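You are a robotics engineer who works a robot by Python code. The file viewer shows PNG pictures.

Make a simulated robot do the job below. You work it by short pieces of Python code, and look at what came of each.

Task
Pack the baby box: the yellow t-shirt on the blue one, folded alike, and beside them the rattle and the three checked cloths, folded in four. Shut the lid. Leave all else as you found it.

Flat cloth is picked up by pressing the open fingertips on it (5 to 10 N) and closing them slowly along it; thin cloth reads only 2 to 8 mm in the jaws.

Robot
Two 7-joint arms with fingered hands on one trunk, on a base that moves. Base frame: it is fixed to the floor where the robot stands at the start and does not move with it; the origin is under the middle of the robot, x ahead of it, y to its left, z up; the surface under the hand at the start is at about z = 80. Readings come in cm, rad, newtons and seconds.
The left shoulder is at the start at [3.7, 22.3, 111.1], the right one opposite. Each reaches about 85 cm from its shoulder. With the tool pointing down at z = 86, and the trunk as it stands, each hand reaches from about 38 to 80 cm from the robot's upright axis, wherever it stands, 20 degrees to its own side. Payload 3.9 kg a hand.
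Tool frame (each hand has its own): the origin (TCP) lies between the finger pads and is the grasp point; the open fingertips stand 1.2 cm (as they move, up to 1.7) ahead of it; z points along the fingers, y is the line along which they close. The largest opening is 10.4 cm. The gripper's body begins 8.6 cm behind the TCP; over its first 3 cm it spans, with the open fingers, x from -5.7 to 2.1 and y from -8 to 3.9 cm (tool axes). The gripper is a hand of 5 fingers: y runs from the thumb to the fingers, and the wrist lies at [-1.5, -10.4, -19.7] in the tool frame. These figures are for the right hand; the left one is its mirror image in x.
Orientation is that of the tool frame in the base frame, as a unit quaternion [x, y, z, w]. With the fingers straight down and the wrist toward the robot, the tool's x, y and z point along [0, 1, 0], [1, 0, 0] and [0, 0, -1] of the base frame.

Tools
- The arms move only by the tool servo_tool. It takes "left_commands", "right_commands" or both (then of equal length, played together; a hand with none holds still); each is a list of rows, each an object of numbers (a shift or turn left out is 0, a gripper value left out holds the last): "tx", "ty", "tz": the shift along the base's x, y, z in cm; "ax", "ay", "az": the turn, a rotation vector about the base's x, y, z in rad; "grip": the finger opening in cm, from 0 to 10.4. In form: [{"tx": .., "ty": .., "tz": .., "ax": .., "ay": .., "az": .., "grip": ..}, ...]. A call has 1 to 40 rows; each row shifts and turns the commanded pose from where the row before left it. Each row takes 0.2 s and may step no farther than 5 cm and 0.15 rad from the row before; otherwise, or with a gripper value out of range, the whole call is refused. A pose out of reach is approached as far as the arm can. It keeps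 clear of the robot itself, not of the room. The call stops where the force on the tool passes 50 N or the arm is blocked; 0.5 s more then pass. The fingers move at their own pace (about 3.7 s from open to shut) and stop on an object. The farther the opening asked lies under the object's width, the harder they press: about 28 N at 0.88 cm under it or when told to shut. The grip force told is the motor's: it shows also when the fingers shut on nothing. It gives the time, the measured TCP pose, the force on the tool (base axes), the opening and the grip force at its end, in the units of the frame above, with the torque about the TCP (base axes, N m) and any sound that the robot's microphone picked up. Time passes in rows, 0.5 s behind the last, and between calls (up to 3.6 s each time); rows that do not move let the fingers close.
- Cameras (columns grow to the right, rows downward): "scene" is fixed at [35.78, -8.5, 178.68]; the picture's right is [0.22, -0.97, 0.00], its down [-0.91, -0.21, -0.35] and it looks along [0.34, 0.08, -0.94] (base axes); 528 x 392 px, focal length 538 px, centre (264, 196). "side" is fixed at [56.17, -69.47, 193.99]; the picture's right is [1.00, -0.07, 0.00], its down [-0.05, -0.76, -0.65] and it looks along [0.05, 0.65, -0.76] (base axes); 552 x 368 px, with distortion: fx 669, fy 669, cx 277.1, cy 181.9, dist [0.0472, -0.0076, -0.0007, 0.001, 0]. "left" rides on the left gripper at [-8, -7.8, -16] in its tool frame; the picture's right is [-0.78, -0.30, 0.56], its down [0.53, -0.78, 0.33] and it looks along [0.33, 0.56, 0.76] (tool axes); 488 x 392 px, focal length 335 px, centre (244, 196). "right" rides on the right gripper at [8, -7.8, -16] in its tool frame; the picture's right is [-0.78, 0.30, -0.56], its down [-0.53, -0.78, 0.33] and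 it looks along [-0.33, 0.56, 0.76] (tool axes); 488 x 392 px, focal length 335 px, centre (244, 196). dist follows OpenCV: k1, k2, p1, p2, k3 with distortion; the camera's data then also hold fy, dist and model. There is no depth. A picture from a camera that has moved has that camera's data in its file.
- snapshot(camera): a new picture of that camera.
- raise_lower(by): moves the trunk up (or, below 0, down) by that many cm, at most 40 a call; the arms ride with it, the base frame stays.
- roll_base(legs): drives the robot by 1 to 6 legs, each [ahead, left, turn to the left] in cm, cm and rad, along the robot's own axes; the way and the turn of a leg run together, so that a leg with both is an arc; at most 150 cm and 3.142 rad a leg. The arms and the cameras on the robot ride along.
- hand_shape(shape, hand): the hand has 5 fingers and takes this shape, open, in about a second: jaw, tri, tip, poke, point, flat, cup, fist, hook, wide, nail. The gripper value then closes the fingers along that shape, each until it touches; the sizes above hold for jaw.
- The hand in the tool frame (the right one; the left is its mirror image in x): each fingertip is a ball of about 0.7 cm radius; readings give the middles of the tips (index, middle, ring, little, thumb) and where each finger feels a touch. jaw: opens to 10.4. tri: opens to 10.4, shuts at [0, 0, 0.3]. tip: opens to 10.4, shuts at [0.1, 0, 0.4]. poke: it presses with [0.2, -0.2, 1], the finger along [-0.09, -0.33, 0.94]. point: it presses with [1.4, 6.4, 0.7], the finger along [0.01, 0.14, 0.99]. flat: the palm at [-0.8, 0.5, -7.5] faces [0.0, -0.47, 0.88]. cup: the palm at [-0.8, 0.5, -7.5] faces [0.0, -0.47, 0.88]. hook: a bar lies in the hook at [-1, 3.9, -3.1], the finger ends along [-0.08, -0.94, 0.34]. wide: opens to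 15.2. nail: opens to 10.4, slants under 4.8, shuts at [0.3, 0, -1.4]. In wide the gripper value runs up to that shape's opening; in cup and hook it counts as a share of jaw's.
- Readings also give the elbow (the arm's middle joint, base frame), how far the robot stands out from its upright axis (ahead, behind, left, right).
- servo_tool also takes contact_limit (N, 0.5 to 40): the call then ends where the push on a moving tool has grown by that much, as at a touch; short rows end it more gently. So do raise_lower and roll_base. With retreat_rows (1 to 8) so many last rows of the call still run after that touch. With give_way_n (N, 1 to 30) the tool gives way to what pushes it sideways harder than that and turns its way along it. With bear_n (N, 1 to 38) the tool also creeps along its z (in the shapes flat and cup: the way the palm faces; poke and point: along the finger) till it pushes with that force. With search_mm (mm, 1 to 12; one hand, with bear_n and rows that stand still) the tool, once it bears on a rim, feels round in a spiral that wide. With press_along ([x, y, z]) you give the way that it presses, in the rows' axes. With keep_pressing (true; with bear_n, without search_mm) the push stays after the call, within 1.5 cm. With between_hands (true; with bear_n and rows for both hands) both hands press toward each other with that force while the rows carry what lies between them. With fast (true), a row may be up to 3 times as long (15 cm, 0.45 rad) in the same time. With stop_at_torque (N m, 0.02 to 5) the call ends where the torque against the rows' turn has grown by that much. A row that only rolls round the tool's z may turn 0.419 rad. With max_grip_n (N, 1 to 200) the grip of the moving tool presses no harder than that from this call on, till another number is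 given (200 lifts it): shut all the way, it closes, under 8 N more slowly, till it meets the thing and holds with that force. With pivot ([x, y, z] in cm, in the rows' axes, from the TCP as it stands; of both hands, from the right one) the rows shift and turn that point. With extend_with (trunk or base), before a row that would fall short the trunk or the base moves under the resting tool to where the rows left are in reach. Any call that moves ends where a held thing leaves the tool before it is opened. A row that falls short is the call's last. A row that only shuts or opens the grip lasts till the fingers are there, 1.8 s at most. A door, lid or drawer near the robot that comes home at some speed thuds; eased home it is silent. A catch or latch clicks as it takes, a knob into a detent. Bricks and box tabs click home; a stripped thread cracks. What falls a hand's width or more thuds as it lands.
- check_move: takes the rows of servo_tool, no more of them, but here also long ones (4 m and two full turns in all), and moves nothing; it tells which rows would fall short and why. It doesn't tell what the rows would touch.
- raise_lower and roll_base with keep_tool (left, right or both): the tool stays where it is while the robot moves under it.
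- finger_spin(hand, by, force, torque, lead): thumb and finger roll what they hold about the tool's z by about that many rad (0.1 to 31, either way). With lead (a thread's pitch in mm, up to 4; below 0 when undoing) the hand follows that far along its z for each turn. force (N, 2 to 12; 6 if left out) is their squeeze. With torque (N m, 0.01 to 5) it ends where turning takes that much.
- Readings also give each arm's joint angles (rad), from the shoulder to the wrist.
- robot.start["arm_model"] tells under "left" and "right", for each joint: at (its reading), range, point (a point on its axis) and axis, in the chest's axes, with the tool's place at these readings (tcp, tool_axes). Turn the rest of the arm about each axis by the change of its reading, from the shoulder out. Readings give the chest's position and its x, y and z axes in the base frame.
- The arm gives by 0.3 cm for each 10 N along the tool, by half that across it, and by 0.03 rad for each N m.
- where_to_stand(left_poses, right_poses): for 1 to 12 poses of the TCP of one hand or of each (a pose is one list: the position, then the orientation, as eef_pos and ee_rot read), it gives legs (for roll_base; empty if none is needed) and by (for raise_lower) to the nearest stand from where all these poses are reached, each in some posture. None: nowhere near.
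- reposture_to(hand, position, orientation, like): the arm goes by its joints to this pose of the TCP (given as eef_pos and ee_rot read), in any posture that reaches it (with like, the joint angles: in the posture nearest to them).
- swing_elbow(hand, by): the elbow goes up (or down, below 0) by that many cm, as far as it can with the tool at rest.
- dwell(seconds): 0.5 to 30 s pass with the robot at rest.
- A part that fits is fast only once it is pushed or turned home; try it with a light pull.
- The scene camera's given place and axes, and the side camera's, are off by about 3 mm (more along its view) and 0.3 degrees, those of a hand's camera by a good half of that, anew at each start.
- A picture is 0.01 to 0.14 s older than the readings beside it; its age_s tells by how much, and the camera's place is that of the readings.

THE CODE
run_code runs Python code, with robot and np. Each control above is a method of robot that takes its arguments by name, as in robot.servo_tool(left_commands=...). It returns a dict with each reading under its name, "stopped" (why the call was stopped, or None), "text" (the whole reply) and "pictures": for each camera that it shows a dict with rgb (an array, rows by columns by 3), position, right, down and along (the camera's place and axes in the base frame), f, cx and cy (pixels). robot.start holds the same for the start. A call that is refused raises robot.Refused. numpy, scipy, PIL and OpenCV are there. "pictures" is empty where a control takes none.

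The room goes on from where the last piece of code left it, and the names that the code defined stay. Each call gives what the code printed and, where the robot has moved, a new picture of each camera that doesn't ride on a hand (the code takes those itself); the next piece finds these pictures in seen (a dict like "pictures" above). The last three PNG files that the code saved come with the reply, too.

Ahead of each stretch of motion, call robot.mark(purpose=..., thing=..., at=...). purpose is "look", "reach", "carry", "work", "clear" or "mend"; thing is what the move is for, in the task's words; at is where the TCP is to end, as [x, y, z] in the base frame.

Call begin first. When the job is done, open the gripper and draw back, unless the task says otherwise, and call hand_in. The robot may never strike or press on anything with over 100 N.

Request:
begin()

```text
The code runs in /workdir/runs/start0.
t: 0.0
left_eef_pos: [58.44, 15.7, 114.94]
left_ee_rot: [0.707, 0.707, -0.001, -0.001]
left_ft_force: [0.0, 0.0, 0.0]
left_torque: [0.0, 0.0, 0.0]
left_finger_gap: 10.36
left_finger_force: 0.1
left_shape: jaw
left_fingertips: [[-0.6, 5.75, 0.3], [1.15, 5.9, 0.47], [2.71, 6.02, 0.04], [4.34, 5.66, -1.86], [0.04, -5.9, 0.14]]
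left_joint angles: [1.895, 0.532, -1.148, 1.426, 1.187, -1.709, 0.792]
left_elbow: [31.9, 37.3, 118.6]
right_eef_pos: [45.53, -21.66, 120.89]
right_ee_rot: [0.707, 0.707, 0.0, 0.0]
right_ft_force: [0.0, 0.0, 0.0]
right_torque: [0.0, 0.0, 0.0]
right_finger_gap: 10.36
right_finger_force: 0.0
right_shape: jaw
right_fingertips: [[0.65, 5.77, 0.31], [-1.15, 5.89, 0.43], [-2.8, 5.89, 0.0], [-4.32, 5.7, -1.9], [0.0, -5.97, 0.25]]
right_joint angles: [2.358, 0.857, -1.48, 1.773, -1.517, 1.688, -2.222]
right_elbow: [21.2, -45.8, 125.9]
trunk travel left (down, up): [-23.0, 16.1]
robot x, y, heading: [0.27, -0.35, 0.005]
stands out: [66.0, 40.0, 45.0, 53.0]
chest position: [-0.07, -0.05, 111.44]
chest axes: [[0.9954, 0.0, -0.096], [0.0, 1.0, 0.0004], [0.096, -0.0004, 0.9954]]
at 0 s; pictures: scene, side
```

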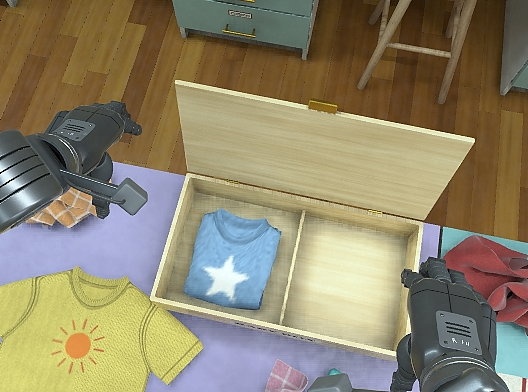

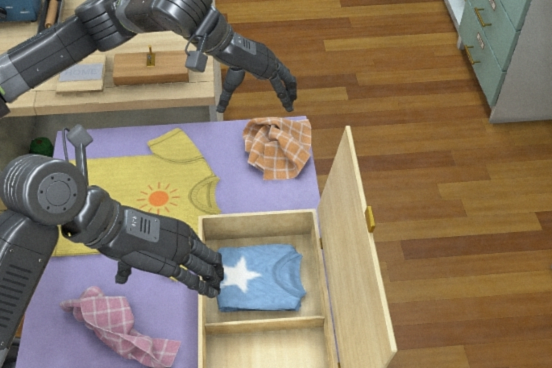

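```python
from PIL import Image
import numpy as np, cv2
print(robot.start.keys())
pics={}
for c in ['scene','side','left','right']:
    r=robot.snapshot(camera=c)
    p=r['pictures'][c]; pics[c]=p
    print(c,{k:v for k,v in p.items() if k!='rgb'})
def save(p,name,s=2,crop=None):
    a=p['rgb'] if isinstance(p,dict) else p
    a=np.asarray(a).astype(np.uint8)
    if crop: a=a[crop[1]:crop[3],crop[0]:crop[2]]
    Image.fromarray(a).resize((int(a.shape[1]*s),int(a.shape[0]*s)),Image.LANCZOS).save(name)
save(pics['left'],'l.png');save(pics['right'],'r.png');save(pics['scene'],'s.png')
print(r['text'])
print(robot.start['arm_model'])
```

```text
dict_keys(['stopped', 'text', 't', 'left_eef_pos', 'left_ee_rot', 'left_ft_force', 'left_torque', 'left_finger_gap', 'left_finger_force', 'left_shape', 'left_fingertips', 'left_joint angles', 'left_elbow', 'right_eef_pos', 'right_ee_rot', 'right_ft_force', 'right_torque', 'right_finger_gap', 'right_finger_force', 'right_shape', 'right_fingertips', 'right_joint angles', 'right_elbow', 'trunk travel left (down, up)', 'robot x, y, heading', 'stands out', 'chest position', 'chest axes', 'pictures', 'arm_model'])
scene {'position': array([ 35.78,  -8.5 , 178.68]), 'right': array([ 0.2224, -0.975 ,  0.    ]), 'down': array([-0.9141, -0.2085, -0.3477]), 'along': array([ 0.3389,  0.0773, -0.9376]), 'f': 538.5, 'cx': 264.0, 'cy': 196.0, 'age_s': 0.077}
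side {'position': array([ 56.17, -69.47, 193.99]), 'right': array([ 0.9976, -0.0692,  0.    ]), 'down': array([-0.0524, -0.7565, -0.6518]), 'along': array([ 0.0451,  0.6503, -0.7584]), 'f': 669.0, 'cx': 277.1, 'cy': 181.9, 'fy': 669.0, 'dist': array([ 0.0472, -0.0076, -0.0007,  0.001 ,  0.    ]), 'model': 'radial', 'age_s': 0.078}
left {'position': array([ 50.72,   7.76, 131.02]), 'right': array([-0.2966, -0.7763, -0.5562]), 'down': array([-0.7776,  0.5344, -0.3314]), 'along': array([ 0.5545,  0.3341, -0.7622]), 'f': 335.3, 'cx': 244.0, 'cy': 196.0, 'age_s': 0.051}
right {'position': array([ 37.7 , -13.68, 137.  ]), 'right': array([ 0.2952, -0.7764,  0.5568]), 'down': array([-0.7774, -0.534 , -0.3325]), 'along': array([ 0.5555, -0.3347, -0.7612]), 'f': 335.3, 'cx': 244.0, 'cy': 196.0, 'age_s': 0.041}
taken
{'left': {'at': [1.89595, 0.5318, -1.14755, 1.42663, 1.18647, -1.70798, 0.7929], 'range': [[-1.15192, 2.96706], [-0.40143, 2.56563], [-2.56563, 2.56563], [0.03491, 2.51327], [-2.86234, 2.86234], [-2.00713, 2.00713], [-3.00197, 3.00197]], 'point': [[3.8, 15.4, 0.04], [3.8, 22.35, 0.04], [11.83, 27.34, 2.76], [31.16, 37.4, 10.17], [36.75, 31.81, 16.1], [45.39, 17.32, 27.86], [49.11, 17.32, 23.81]], 'axis': [[0.0, -1.0, 0.0004], [-0.321, 0.0004, 0.9471], [-0.8163, -0.5072, -0.2765], [0.4899, -0.3543, -0.7965], [-0.4202, 0.7045, -0.5719], [-0.5243, -0.7029, -0.4807], [-0.6762, 0.0006, 0.7367]], 'slides': [False, False, False, False, False, False, False], 'tcp': [57.7, 15.8, 9.24], 'tool_axes': [[-0.0007, 1.0, -0.0014], [0.9953, 0.0008, 0.0967], [0.0967, -0.0014, -0.9953]]}, 'right': {'at': [2.35864, 0.85748, -1.48021, 1.77343, -1.51704, 1.68773, -2.22111], 'range': [[-1.15192, 2.96706], [-0.40143, 2.56563], [-2.56563, 2.56563], [0.03491, 2.51327], [-2.86234, 2.86234], [-2.00713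, 2.00713], [-3.00197, 3.00197]], 'point': [[3.8, -15.31, 0.06], [3.8, -22.26, 0.06], [8.33, -29.69, 4.63], [19.83, -45.72, 16.49], [24.44, -39.29, 22.4], [31.92, -23.03, 32.53], [35.65, -23.03, 28.48]], 'axis': [[0.0, -1.0, 0.0004], [0.7101, -0.0003, -0.7041], [0.4607, -0.756, 0.465], [-0.7553, -0.0589, 0.6527], [0.3638, 0.7907, 0.4923], [-0.5849, 0.6053, -0.5399], [0.6775, -0.0013, -0.7355]], 'slides': [False, False, False, False, False, False, False], 'tcp': [44.26, -21.56, 13.92], 'tool_axes': [[0.0008, 1.0, -0.001], [0.9951, -0.0007, 0.0984], [0.0984, -0.0011, -0.9951]]}}
at 0 s; pictures: l.png, r.png, s.png
```

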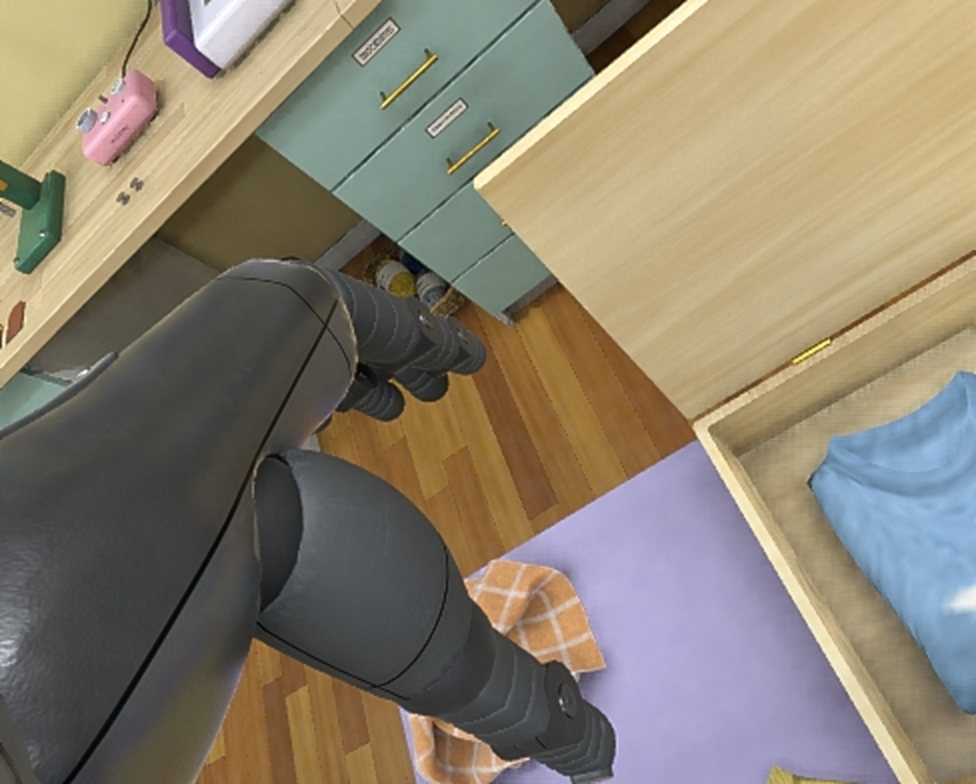

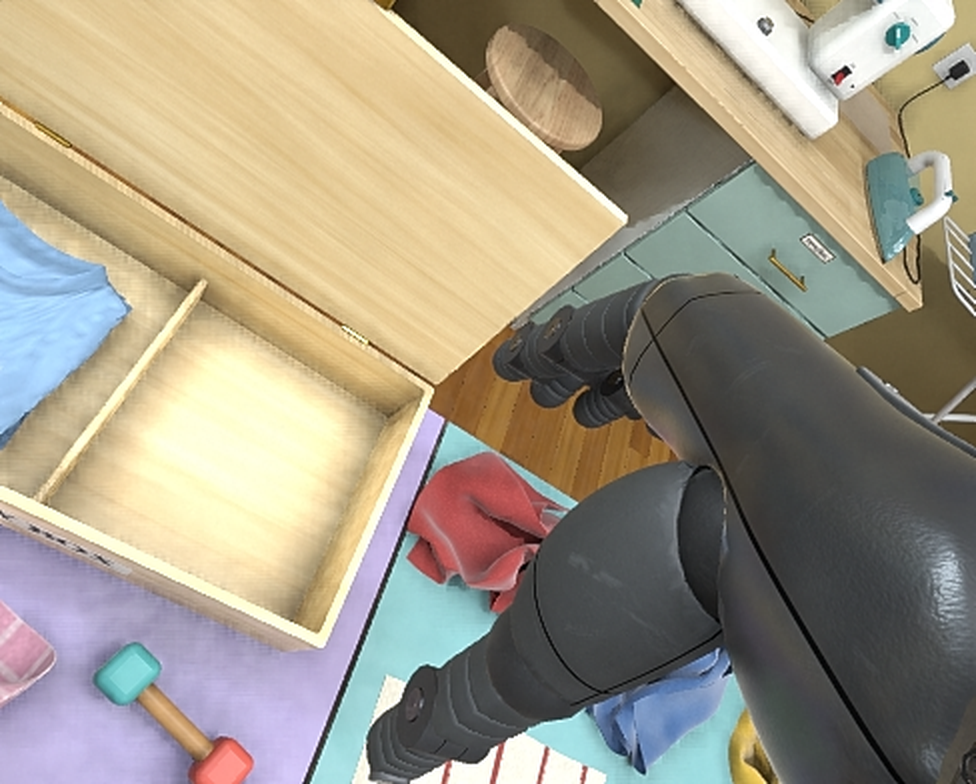

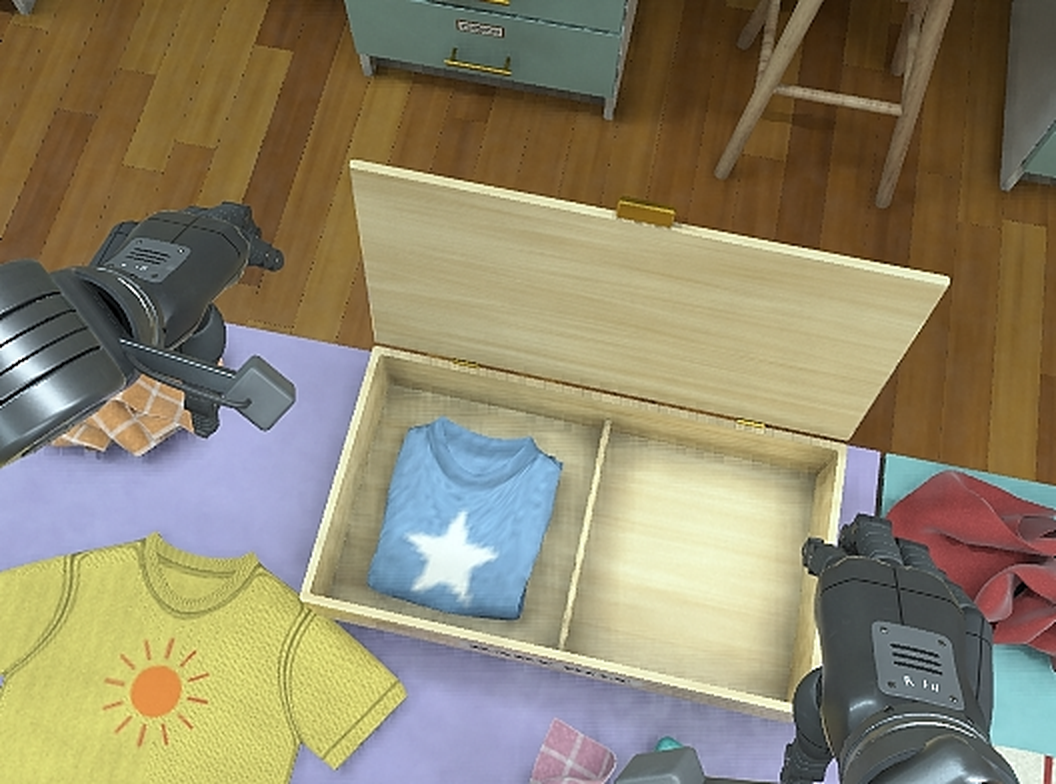

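```python
save(pics['side'],'sd.png',2.5)
def proj(p,P):
    P=np.asarray(P,float); d=P-p['position']
    x=d@p['right'];y=d@p['down'];z=d@p['along']
    u=x/z;v=y/z
    if 'dist' in p:
        k1,k2,p1,p2,k3=p['dist'];r2=u*u+v*v
        rad=1+k1*r2+k2*r2*r2+k3*r2**3
        u,v=u*rad+2*p1*u*v+p2*(r2+2*u*u), v*rad+p1*(r2+2*v*v)+2*p2*u*v
    return np.stack([p['cx']+p['f']*u,p['cy']+p.get('fy',p['f'])*v],-1), z
def ray(p,u,v):
    x=(u-p['cx'])/p['f'];y=(v-p['cy'])/p.get('fy',p['f'])
    if 'dist' in p:
        K=np.eye(3)
        x,y=cv2.undistortPoints(np.array([[[x,y]]],float),K,np.array(p['dist'],float))[0,0]
    d=p['right']*x+p['down']*y+p['along']
    return d/np.linalg.norm(d)
def onz(p,u,v,z=80):
    d=ray(p,u,v);t=(z-p['position'][2])/d[2]
    return p['position']+t*d
def tri(obs):
    A=np.zeros((3,3));b=np.zeros(3)
    for p,u,v in obs:
        d=ray(p,u,v);M=np.eye(3)-np.outer(d,d);A+=M;b+=M@p['position']
    X=np.linalg.solve(A,b)
    return X,[np.round(proj(p,X)[0]-[u,v],1) for p,u,v in obs]
def ortho(p,xr,yr,z=80,s=10,grid=5,name=None):
    # up = +x, left = +y
    xs=xr[1]-(np.arange(int((xr[1]-xr[0])*s))+.5)/s; ys=yr[1]-(np.arange(int((yr[1]-yr[0])*s))+.5)/s
    X,Y=np.meshgrid(xs,ys,indexing='ij')
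    P=np.stack([X,Y,np.full_like(X,z)],-1)
    uv,zz=proj(p,P)
    uv[zz<=0]=-100
    im=cv2.remap(np.asarray(p['rgb']).astype(np.uint8),(uv[...,0]-.5).astype(np.float32),(uv[...,1]-.5).astype(np.float32),cv2.INTER_CUBIC)
    im=np.ascontiguousarray(im)
    if grid:
        ov=im.copy()
        for x in range(int(np.ceil(xr[0]/grid))*grid,int(xr[1])+1,grid):
            r=int((xr[1]-x)*s);cv2.line(ov,(0,r),(im.shape[1],r),(255,255,255) if x%10 else (0,0,0),1)
        for y in range(int(np.ceil(yr[0]/grid))*grid,int(yr[1])+1,grid):
            c=int((yr[1]-y)*s);cv2.line(ov,(c,0),(c,im.shape[0]),(255,255,255) if y%10 else (0,0,0),1)
        im=cv2.addWeighted(ov,.3,im,.7,0)
        for x in range(int(np.ceil(xr[0]/grid))*grid,int(xr[1])+1,grid):
            cv2.putText(im,str(x),(2,int((xr[1]-x)*s)+4),0,.42,(255,0,0),1,cv2.LINE_AA)
        for y in range(int(np.ceil(yr[0]/grid))*grid,int(yr[1])+1,grid):
            cv2.putText(im,str(y),(int((yr[1]-y)*s)-10,12),0,.42,(255,0,0),1,cv2.LINE_AA)
    if name: Image.fromarray(im).save(name)
    return im
ortho(pics['side'],(10,90),(-30,75),name='o1.png')
ortho(pics['scene'],(25,90),(-60,45),name='o2.png');
```

```text
at 0 s; pictures: sd.png, o1.png, o2.png
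```

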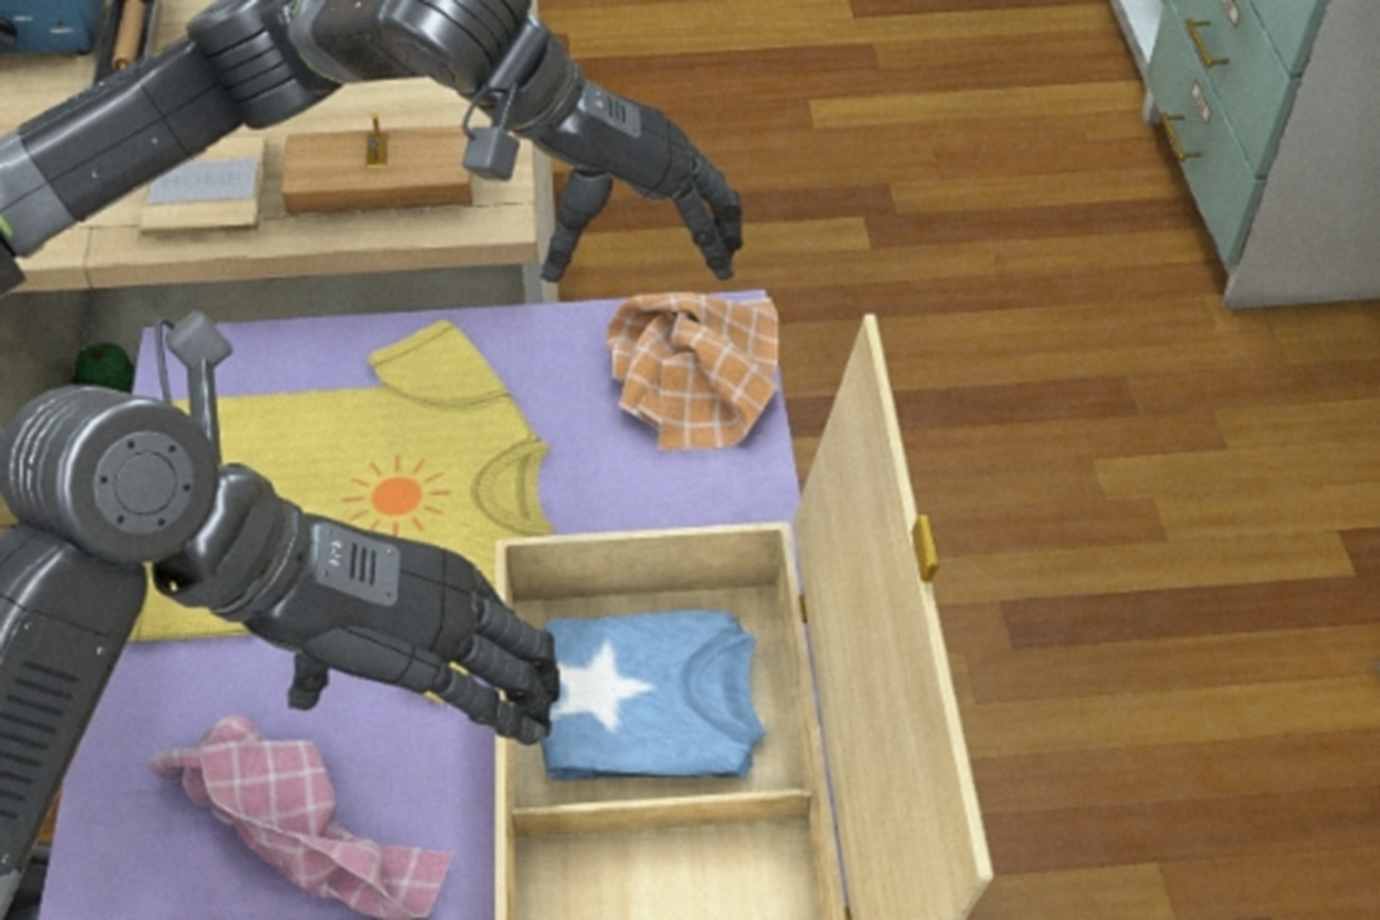

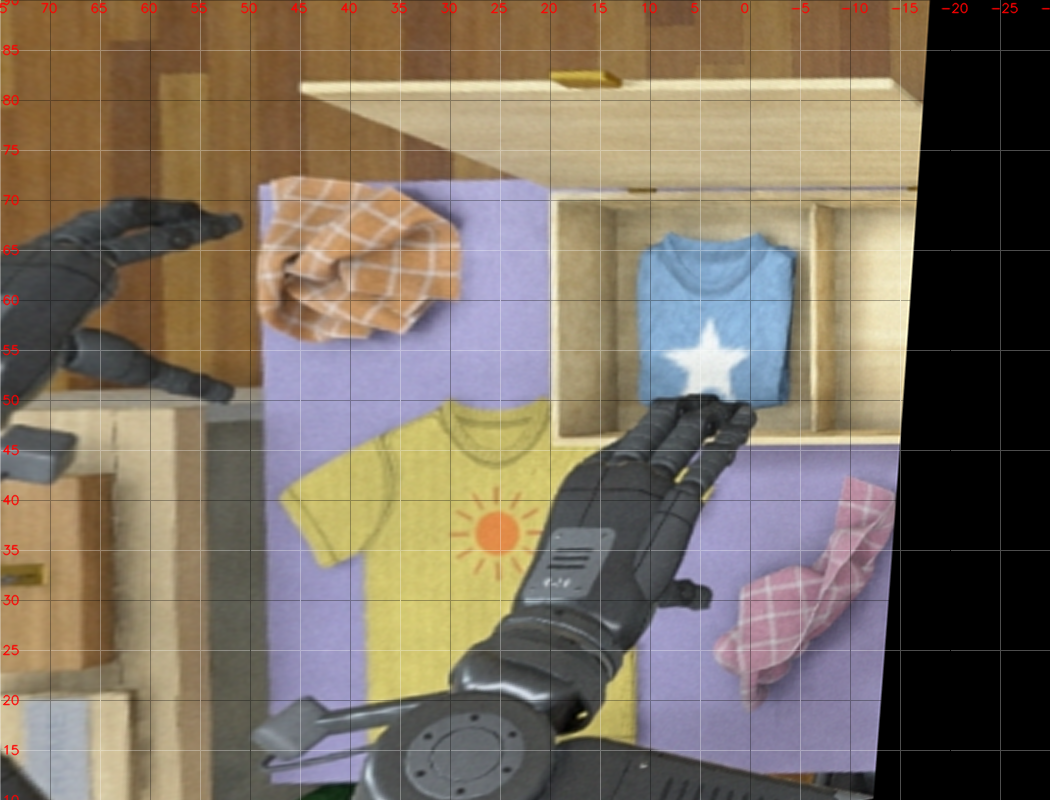

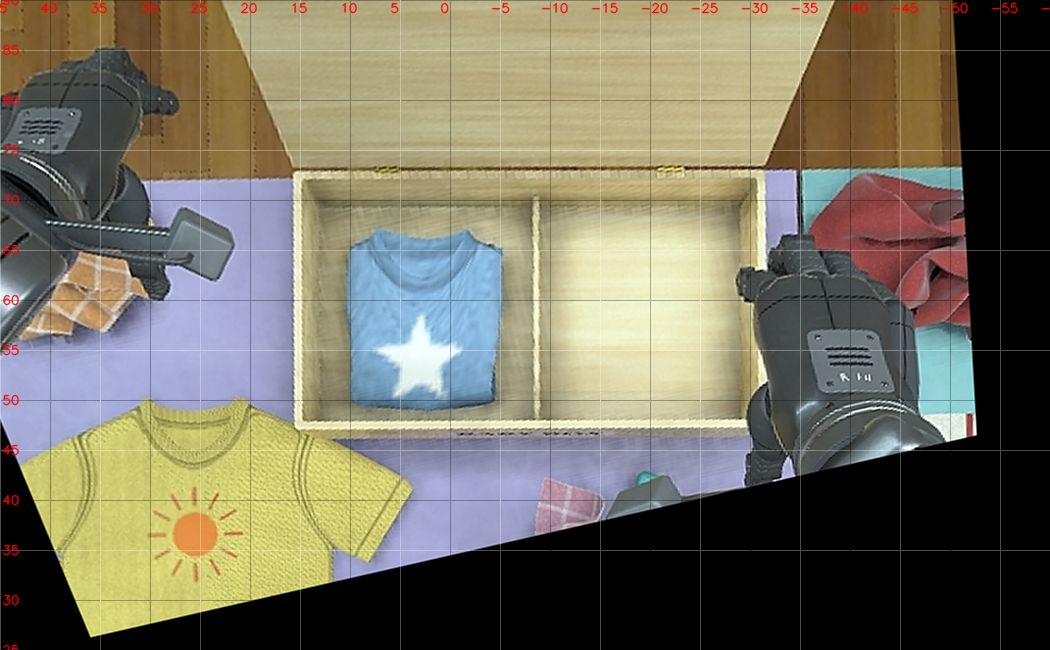

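```python
ortho(pics['right'],(15,85),(-90,5),name='o1.png')
sc,sd=pics['scene'],pics['side']
L,R=pics['left'],pics['right']
print('box rim far-left',tri([(sc,374/2,347/2),(sd,788/2.5,523/2.5),(L,693/2,425/2)]))
print('box rim near-left',tri([(sc,301/2,598/2),(sd,497/2.5,541/2.5)]))
print('box rim far-right',tri([(sc,846/2,443/2),(R,434/2,387/2)]))
print('lid top-left',tri([(sc,351/2,161/2),(sd,868/2.5,314/2.5),(L,475/2,180/2)]))
print('lid top-right',tri([(sc,949/2,280/2),(sd,990/2.5,876/2.5),(R,627/2,218/2)]))
print('sun',tri([(sc,156/2,691/2),(sd,397/2.5,496/2.5)]))
print('star tip',tri([(sc,464/2,511/2),(sd,655/2.5,686/2.5)]))
print('divider far',tri([(sc,607/2,422/2),(sd,810/2.5,793/2.5),(R,204/2,283/2)]))
save(sc,'s.png',6,crop=(170,190,300,320))
save(sd,'sd.png',7,crop=(195,230,325,325))
```

```text
box rim far-left (array([69.63188406, 13.370999  , 88.47087082]), [array([ 1. , -0.3]), array([ 0.2, -0.4]), array([0.1, 1.4])])
box rim near-left (array([46.29092896, 13.39189204, 88.07959912]), [array([0. , 0.5]), array([ 0.3, -0.2])])
box rim far-right (array([ 69.42788375, -29.27536687,  89.65572809]), [array([1.2, 0.6]), array([-0.8, -0.9])])
lid top-left (array([ 74.209668  ,  13.08867985, 112.04528254]), [array([1.3, 0.6]), array([ 0.4, -1.1]), array([0.2, 1.4])])
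lid top-right (array([ 74.58673441, -29.58086254, 111.78611538]), [array([ 1.2, -0.7]), array([-1.1,  0.6]), array([-1. , -0.9])])
sun (array([36.59114813, 25.63895764, 79.58064458]), [array([-0., -0.]), array([-0.1,  0. ])])
star tip (array([58.10219343,  2.63825389, 82.12671601]), [array([-0.1, -0.5]), array([-0.4,  0.2])])
divider far (array([68.89683992, -8.77323193, 84.11440825]), [array([ 1.7, -0.6]), array([-0.7,  0.7]), array([-2.1, -1.2])])
at 0 s; pictures: o1.png, s.png, sd.png
```

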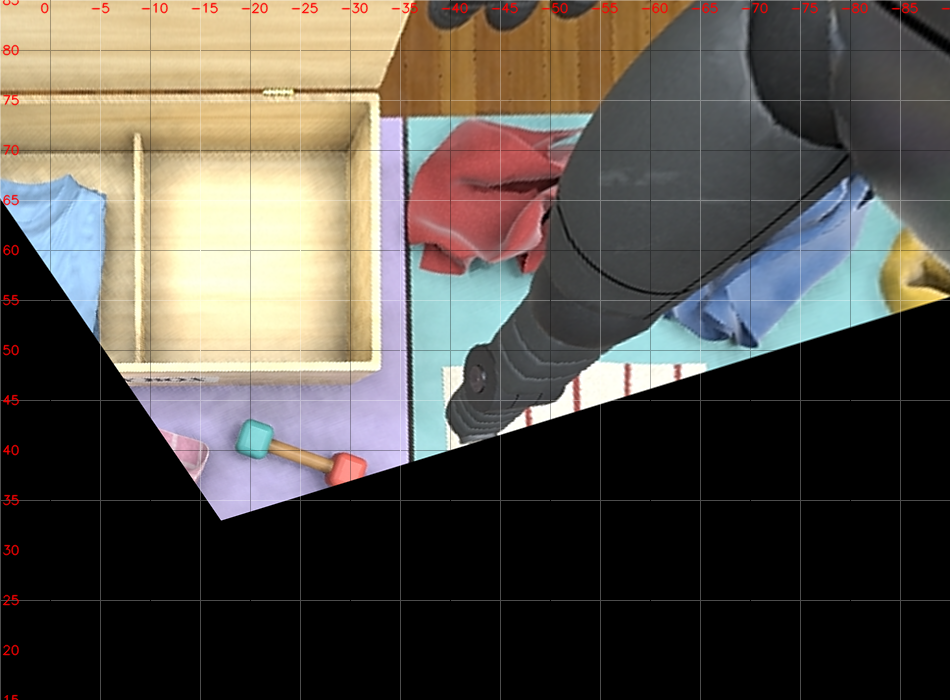

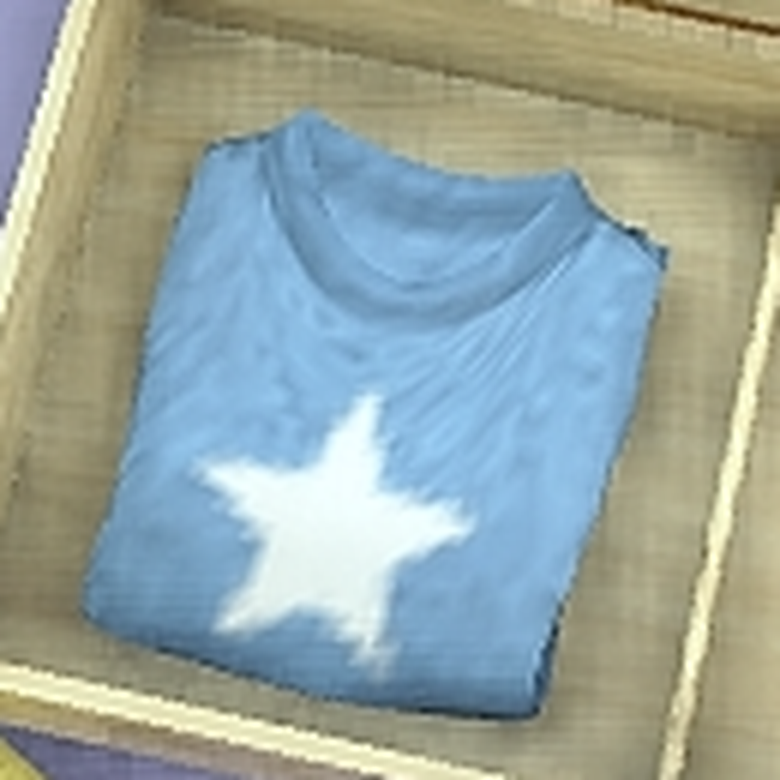

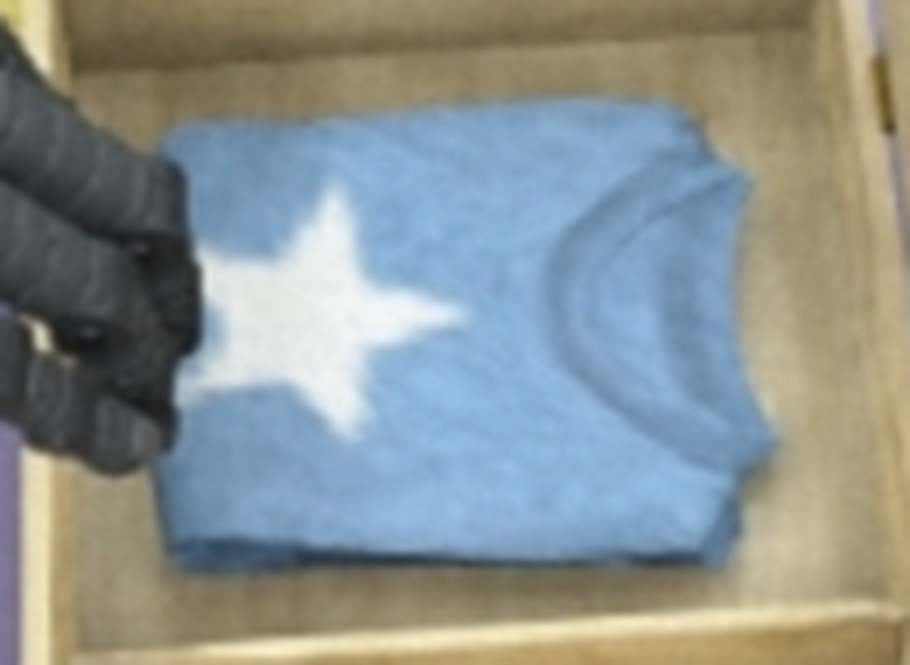

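```python
from scipy.spatial.transform import Rotation as Rot, Slerp
from scipy.optimize import least_squares
R0=Rot.from_matrix(np.array([[0,1,0],[1,0,0],[0,0,-1]],float).T)
def ori(yaw=0,pitch=0,roll=0):
    # yaw about base z (deg); pitch>0 tips fingers toward the tool's +y (forward); roll about the heading
    return Rot.from_euler('z',yaw,degrees=True)*Rot.from_euler('x',roll,degrees=True)*Rot.from_euler('y',-pitch,degrees=True)*R0
ST=dict(robot.start)
def pose(h):
    return np.array(ST[h+'_eef_pos'],float),Rot.from_quat(ST[h+'_ee_rot'])
def row(dp,dr,g=None):
    r=dict(tx=float(dp[0]),ty=float(dp[1]),tz=float(dp[2]),ax=float(dr[0]),ay=float(dr[1]),az=float(dr[2]))
    if g is not None: r['grip']=float(g)
    return r
def longrows(h,wps):
    p,R=pose(h);out=[]
    for q,Q in wps:
        q=np.array(q,float);out.append(row(q-p,(Q*R.inv()).as_rotvec()));p,R=q,Q
    return out
for x in [40,35,30,25]:
  for yaw in [0,45,80]:
    r=robot.check_move(right_commands=longrows('right',[([x+5,-12,100],ori(yaw)),([x,-12,81],ori(yaw))]))
    print(x,yaw,r['text'][:400].replace('\n',' | '))
print(r.keys())
```

```text
40 0 every row is in reach | right fingertips at the last pose, as now bent (base frame): [[45.7, -11.4, 80.8], [45.8, -13.1, 80.7], [45.8, -14.8, 81.1], [45.6, -16.3, 83.0], [34.0, -11.9, 80.9]]
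40 45 every row is in reach | right fingertips at the last pose, as now bent (base frame): [[43.5, -7.4, 80.8], [44.8, -8.6, 80.7], [46.0, -9.8, 81.1], [46.9, -11.0, 83.0], [35.7, -16.1, 80.9]]
40 80 right hand would fall short: row 1, 2 (row 1: joint 7 at its end (1 is at the shoulder); short by 7.8 cm and 0.471 rad; another posture of the arm reaches the last pose; with extend_with the robot looks for a place from which the rows are in reach) | right fingertips at the last pose, as now bent (base frame): [[40.3, -6.1, 80.8], [42.0, -6.3, 80.7], [43.7, -6.6, 81.1], [45.1, -7.1, 83.0], [38.8, -1
35 0 every row is in reach | right fingertips at the last pose, as now bent (base frame): [[40.7, -11.4, 80.8], [40.8, -13.1, 80.7], [40.8, -14.8, 81.1], [40.6, -16.3, 83.0], [29.0, -11.9, 80.9]]
35 45 every row is in reach | right fingertips at the last pose, as now bent (base frame): [[38.5, -7.4, 80.8], [39.8, -8.6, 80.7], [41.0, -9.8, 81.1], [41.9, -11.0, 83.0], [30.7, -16.1, 80.9]]
35 80 right hand would fall short: row 1, 2 (row 1: joint 7 at its end (1 is at the shoulder); short by 6.7 cm and 0.401 rad; another posture of the arm reaches the last pose; with extend_with the robot looks for a place from which the rows are in reach) | right fingertips at the last pose, as now bent (base frame): [[35.3, -6.1, 80.8], [37.0, -6.3, 80.7], [38.7, -6.6, 81.1], [40.1, -7.1, 83.0], [33.8, -1
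30 0 right hand would fall short: row 2 (row 2: joint 4 at its end (1 is at the shoulder); short by 18.2 cm and 0.0 rad; the last pose is in reach with the trunk moved by 5.0 cm; with extend_with the robot looks for a place from which the rows are in reach) | right fingertips at the last pose, as now bent (base frame): [[35.7, -11.4, 80.8], [35.8, -13.1, 80.7], [35.8, -14.8, 81.1], [35.6, -16.3, 83.0], [
30 45 right hand would fall short: row 2 (row 2: joint 4 at its end (1 is at the shoulder); short by 13.1 cm and 0.0 rad; the last pose is in reach with the trunk moved by 5.0 cm; with extend_with the robot looks for a place from which the rows are in reach) | right fingertips at the last pose, as now bent (base frame): [[33.5, -7.4, 80.8], [34.8, -8.6, 80.7], [36.0, -9.8, 81.1], [36.9, -11.0, 83.0], [25.
30 80 right hand would fall short: row 1, 2 (row 1: joint 7 at its end (1 is at the shoulder); short by 4.6 cm and 0.262 rad; another posture of the arm reaches the last pose; with extend_with the robot looks for a place from which the rows are in reach) | right fingertips at the last pose, as now bent (base frame): [[30.3, -6.1, 80.8], [32.0, -6.3, 80.7], [33.7, -6.6, 81.1], [35.1, -7.1, 83.0], [28.8, -1
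25 0 right hand would fall short: row 1, 2 (row 1: joint 4 at its end (1 is at the shoulder); short by 4.8 cm and 0.0 rad; the last pose is in reach with the trunk moved by 10.0 cm; with extend_with the robot looks for a place from which the rows are in reach) | right fingertips at the last pose, as now bent (base frame): [[30.7, -11.4, 80.8], [30.8, -13.1, 80.7], [30.8, -14.8, 81.1], [30.6, -16.3, 83.0]
25 45 right hand would fall short: row 1, 2 (row 1: joint 4 at its end (1 is at the shoulder); short by 2.7 cm and 0.07 rad; the last pose is in reach with the trunk moved by 10.0 cm; with extend_with the robot looks for a place from which the rows are in reach) | right fingertips at the last pose, as now bent (base frame): [[28.5, -7.4, 80.8], [29.8, -8.6, 80.7], [31.0, -9.8, 81.1], [31.9, -11.0, 83.0], 
25 80 right hand would fall short: row 1, 2 (row 1: joint 6, 7 at its end (1 is at the shoulder); short by 1.4 cm and 0.07 rad; the last pose is in reach with the trunk moved by 5.0 cm; with extend_with the robot looks for a place from which the rows are in reach) | right fingertips at the last pose, as now bent (base frame): [[25.3, -6.1, 80.8], [27.0, -6.3, 80.7], [28.7, -6.6, 81.1], [30.1, -7.1, 83.0],
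dict_keys(['stopped', 'text', 'right hand would fall short', 'right fingertips at the last pose, as now bent (base frame)', 'pictures'])
at 0 s; pictures: scene, side
```

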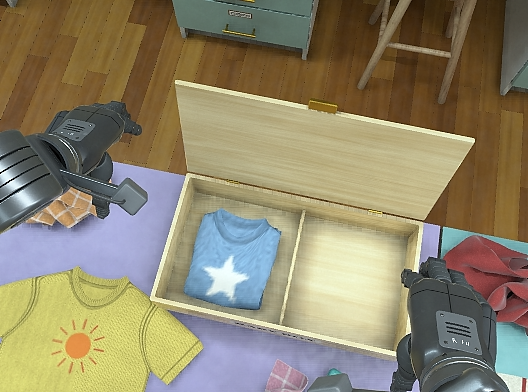

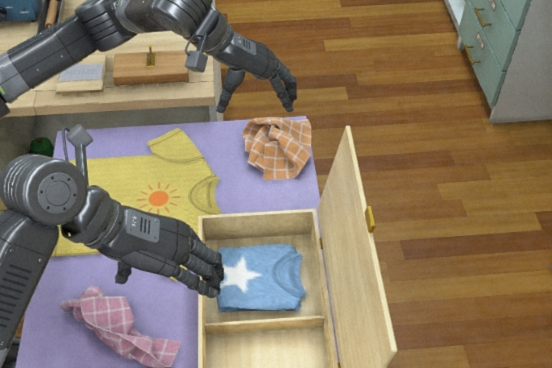

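```python
AM=robot.start['arm_model']
def fk(h,q):
    m=AM[h];Rm=np.eye(3);t=np.zeros(3);pts=[]
    for i in range(7):
        a=np.array(m['axis'][i]);a/=np.linalg.norm(a);p=np.array(m['point'][i])
        pts.append(Rm@p+t)
        Ri=Rot.from_rotvec(a*(q[i]-m['at'][i])).as_matrix()
        t=Rm@(p-Ri@p)+t;Rm=Rm@Ri
    return Rm@np.array(m['tcp'])+t, Rm@np.array(m['tool_axes']).T, np.array(pts)
def chest(): return np.array(ST['chest position'],float),np.array(ST['chest axes'],float).T
def ik(h,p,Rr,q0,cp=None,cR=None):
    c0,cR0=chest()
    cp=c0 if cp is None else np.array(cp,float);cR=cR0 if cR is None else cR
    pl=cR.T@(np.array(p,float)-cp);Rl=cR.T@Rr.as_matrix()
    rg=np.array(AM[h]['range']);q0=np.clip(q0,rg[:,0]+.021,rg[:,1]-.021)
    def f(q):
        a,b,_=fk(h,q)
        return np.r_[a-pl,30*Rot.from_matrix(b@Rl.T).as_rotvec(),0.15*(q-q0)]
    s=least_squares(f,q0,bounds=(rg[:,0]+.02,rg[:,1]-.02))
    e=f(s.x)
    return s.x,np.linalg.norm(e[:3]),np.linalg.norm(e[3:6])/30, (cR@fk(h,s.x)[2].T).T+cp
for h,sg in [('left',1),('right',-1)]:
    for x,y in [(40,10),(55,10),(70,10),(70,0),(40,0)]:
        out=[]
        for d in (1,-1):
            q=np.array(ST[h+'_joint angles']);last=None
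            for yaw in range(0,181,15):
                q2,e,er,pts=ik(h,[x,sg*y,81],ori(d*yaw),q)
                if e>.3 or er>.02: break
                q=q2;last=(d*yaw,np.round(q,2).tolist())
            out.append(last)
        print(h,x,y,out)
```

```text
left 40 10 [(75, [1.57, 0.29, -1.8, 1.89, 1.26, -1.99, 2.92]), (-180, [1.42, 0.41, -1.54, 1.45, 1.92, -1.8, -2.05])]
left 55 10 [(150, [1.55, -0.24, -2.29, 0.17, 2.14, -1.99, 2.98]), (-150, [1.45, 0.06, -1.35, 0.41, 1.8, -1.87, -2.23])]
left 70 10 [(45, [1.44, -0.04, -1.4, 0.56, 0.66, -1.38, 1.48]), (-60, [1.46, 0.02, -1.0, 0.14, 1.57, -1.1, -1.12])]
left 70 0 [(30, [1.47, -0.34, -1.45, 0.18, 0.74, -1.15, 1.23]), (-45, [1.41, -0.04, -1.15, 0.43, 1.35, -0.91, -0.46])]
left 40 0 [(75, [1.57, -0.02, -1.8, 1.61, 1.34, -1.99, 2.95]), (-180, [1.43, 0.14, -1.54, 1.25, 1.93, -1.77, -1.98])]
right 40 10 [(60, [1.78, 0.86, -2.08, 2.13, -2.01, 0.56, -2.71]), (-180, [1.47, 0.41, -1.6, 1.45, -1.18, 1.76, 1.07])]
right 55 10 [(45, [1.6, 0.67, -1.8, 1.62, -1.81, 0.67, -2.86]), (-150, [1.55, -0.24, -2.29, 0.17, -1.0, 1.99, -0.16])]
right 70 10 [(15, [1.55, 0.3, -1.72, 0.93, -1.88, 0.77, -2.6]), (-45, [1.55, -0.05, -1.8, 0.56, -2.1, 1.29, -1.58])]
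right 70 0 [(30, [1.55, 0.06, -1.77, 0.68, -1.58, 0.71, -2.98]), (-30, [1.5, -0.35, -1.83, 0.16, -2.02, 1.11, -1.9])]
right 40 0 [(75, [1.79, 0.53, -2.06, 1.96, -1.79, 0.49, -2.92]), (-180, [1.46, 0.14, -1.59, 1.25, -1.16, 1.74, 1.14])]
at 0 s; pictures: none, as the robot has not moved
```

```python
c0,cR0=chest()
def chest_at(bx,by,bh):
    Rz=Rot.from_euler('z',bh).as_matrix()
    return np.array([bx,by,0])+Rz@c0, Rz@cR0
QL=np.array([1.5,0.3,-1.4,1.4,1.4,-1.6,0.7])
def test(base,seqs):
    cp,cR=chest_at(*base)
    for h,seq in seqs:
        q=QL.copy();o=[]
        for p,e in seq:
            q,er,err,pts=ik(h,p,ori(*e),q,cp,cR)
            o.append(f"{p}{e}: e{er:.1f}/{err:.2f} j4={q[3]:.2f} j6={q[5]:.2f} j7={q[6]:.2f}")
        print(h);print('   '+'\n   '.join(o))
seqs=[('left',[([15,37,81],(0,)),([22,37,118],(10,)),([12,36,118],(10,15)),([45,45,82],(10,)),([44,45,81],(-60,))]),
('right',[([15,13,81],(0,)),([22,13,118],(10,)),([17,12,118],(10,15)),([51,20,82],(10,)),([48,20,81],(70,)),([18,46,81],(90,))])]
test((-22,10,0.2),seqs)
ortho(pics['side'],(8,56),(-5,55),s=18,name='o1.png');
```

```text
left
   [15, 37, 81](0,): e0.0/0.00 j4=2.29 j6=-1.20 j7=1.13
   [22, 37, 118](10,): e0.0/0.00 j4=1.75 j6=-1.88 j7=0.93
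   [12, 36, 118](10, 15): e0.0/0.00 j4=2.26 j6=-1.91 j7=1.21
   [45, 45, 82](10,): e0.0/0.00 j4=0.83 j6=-0.94 j7=0.49
   [44, 45, 81](-60,): e2.8/0.07 j4=0.13 j6=-1.27 j7=-1.46
right
   [15, 13, 81](0,): e0.0/0.00 j4=2.24 j6=-1.95 j7=1.81
   [22, 13, 118](10,): e0.0/0.00 j4=1.79 j6=-1.99 j7=1.31
   [17, 12, 118](10, 15): e0.0/0.00 j4=2.13 j6=-1.99 j7=1.56
   [51, 20, 82](10,): e0.0/0.00 j4=0.46 j6=-0.92 j7=0.69
   [48, 20, 81](70,): e0.7/0.02 j4=0.13 j6=-1.03 j7=-1.01
   [18, 46, 81](90,): e0.0/0.00 j4=0.91 j6=-1.01 j7=-0.25
at 0 s; pictures: o1.png
```

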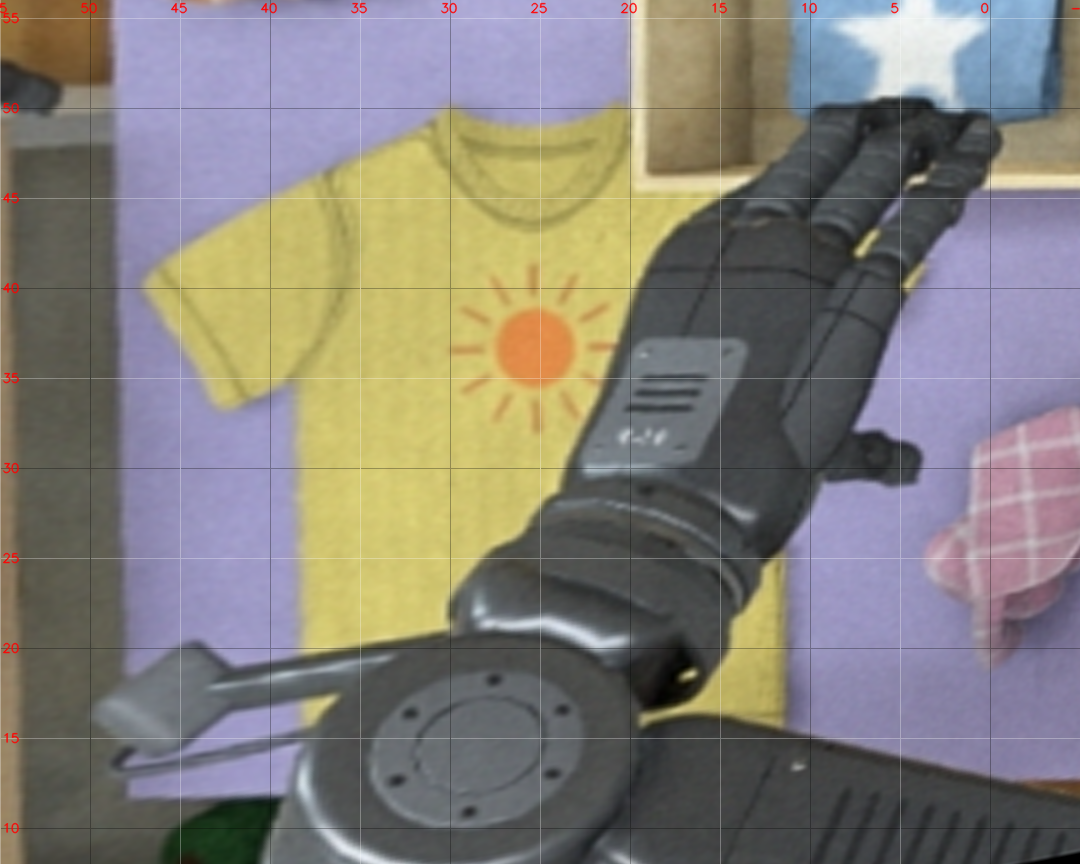

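```python
def upd(r):
    for k,v in r.items():
        if k not in('pictures','text'): ST[k]=v
    return r
def brief(r=None):
    o=[f"t={ST.get('t')} stopped={r['stopped'] if r else None}"]
    for h in('left','right'):
        o.append(f"{h}: p={ST[h+'_eef_pos']} F={ST[h+'_ft_force']} gap={ST[h+'_finger_gap']} gf={ST[h+'_finger_force']} q={np.round(ST[h+'_joint angles'],2).tolist()}")
    print('\n'.join(o))
def leg_to(x,y,hd):
    bx,by,bh=ST['robot x, y, heading'];th=hd-bh
    d=Rot.from_euler('z',-bh).apply([x-bx,y-by,0])[:2]
    if abs(th)>1e-4:
        V=np.array([[np.sin(th),-(1-np.cos(th))],[1-np.cos(th),np.sin(th)]])/th
        d=np.linalg.solve(V,d)
    return [float(d[0]),float(d[1]),float(th)]
def snap(c):
    p=robot.snapshot(camera=c)['pictures'][c];pics[c]=p;return p
robot.mark(purpose='reach',thing='yellow t-shirt',at=[33.4,36.3,115])
r=upd(robot.roll_base(legs=[leg_to(-22,12,0.15)]))
print(r['text'])
for c in pics: snap(c)
save(pics['left'],'l.png');save(pics['right'],'r.png')
ortho(pics['side'],(0,76),(-20,62),s=13,name='o1.png');
```

```text
t: 2.5
left_eef_pos: [33.52, 36.82, 114.93]
left_ee_rot: [0.652, 0.758, -0.001, -0.001]
left_ft_force: [-0.2, -0.4, 0.2]
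left_torque: [0.06, 0.0, 0.01]
left_finger_gap: 10.36
left_finger_force: 0.0
left_shape: jaw
left_fingertips: [[-0.6, 5.75, 0.3], [1.15, 5.9, 0.47], [2.71, 6.02, 0.04], [4.34, 5.66, -1.86], [0.04, -5.9, 0.14]]
left_joint angles: [1.895, 0.532, -1.148, 1.424, 1.187, -1.707, 0.791]
left_elbow: [4.1, 54.3, 118.6]
right_eef_pos: [26.27, -2.06, 120.88]
right_ee_rot: [0.653, 0.757, 0.0, 0.0]
right_ft_force: [-0.1, 0.0, 0.5]
right_torque: [-0.01, 0.01, -0.01]
right_finger_gap: 10.36
right_finger_force: 0.1
right_shape: jaw
right_fingertips: [[0.65, 5.77, 0.31], [-1.15, 5.89, 0.43], [-2.8, 5.89, 0.0], [-4.32, 5.7, -1.9], [0.0, -5.97, 0.25]]
right_joint angles: [2.358, 0.857, -1.48, 1.772, -1.517, 1.688, -2.222]
right_elbow: [5.8, -29.5, 125.9]
trunk travel left (down, up): [-23.0, 16.1]
robot x, y, heading: [-22.08, 12.43, 0.147]
stands out: [66.0, 40.0, 45.0, 53.0]
chest position: [-22.05, 12.55, 111.44]
chest axes: [[0.9845, 0.1471, -0.0958], [-0.1478, 0.989, 0.0004], [0.0948, 0.0138, 0.9954]]
at 2 s; pictures: scene, side, l.png, r.png, o1.png
```

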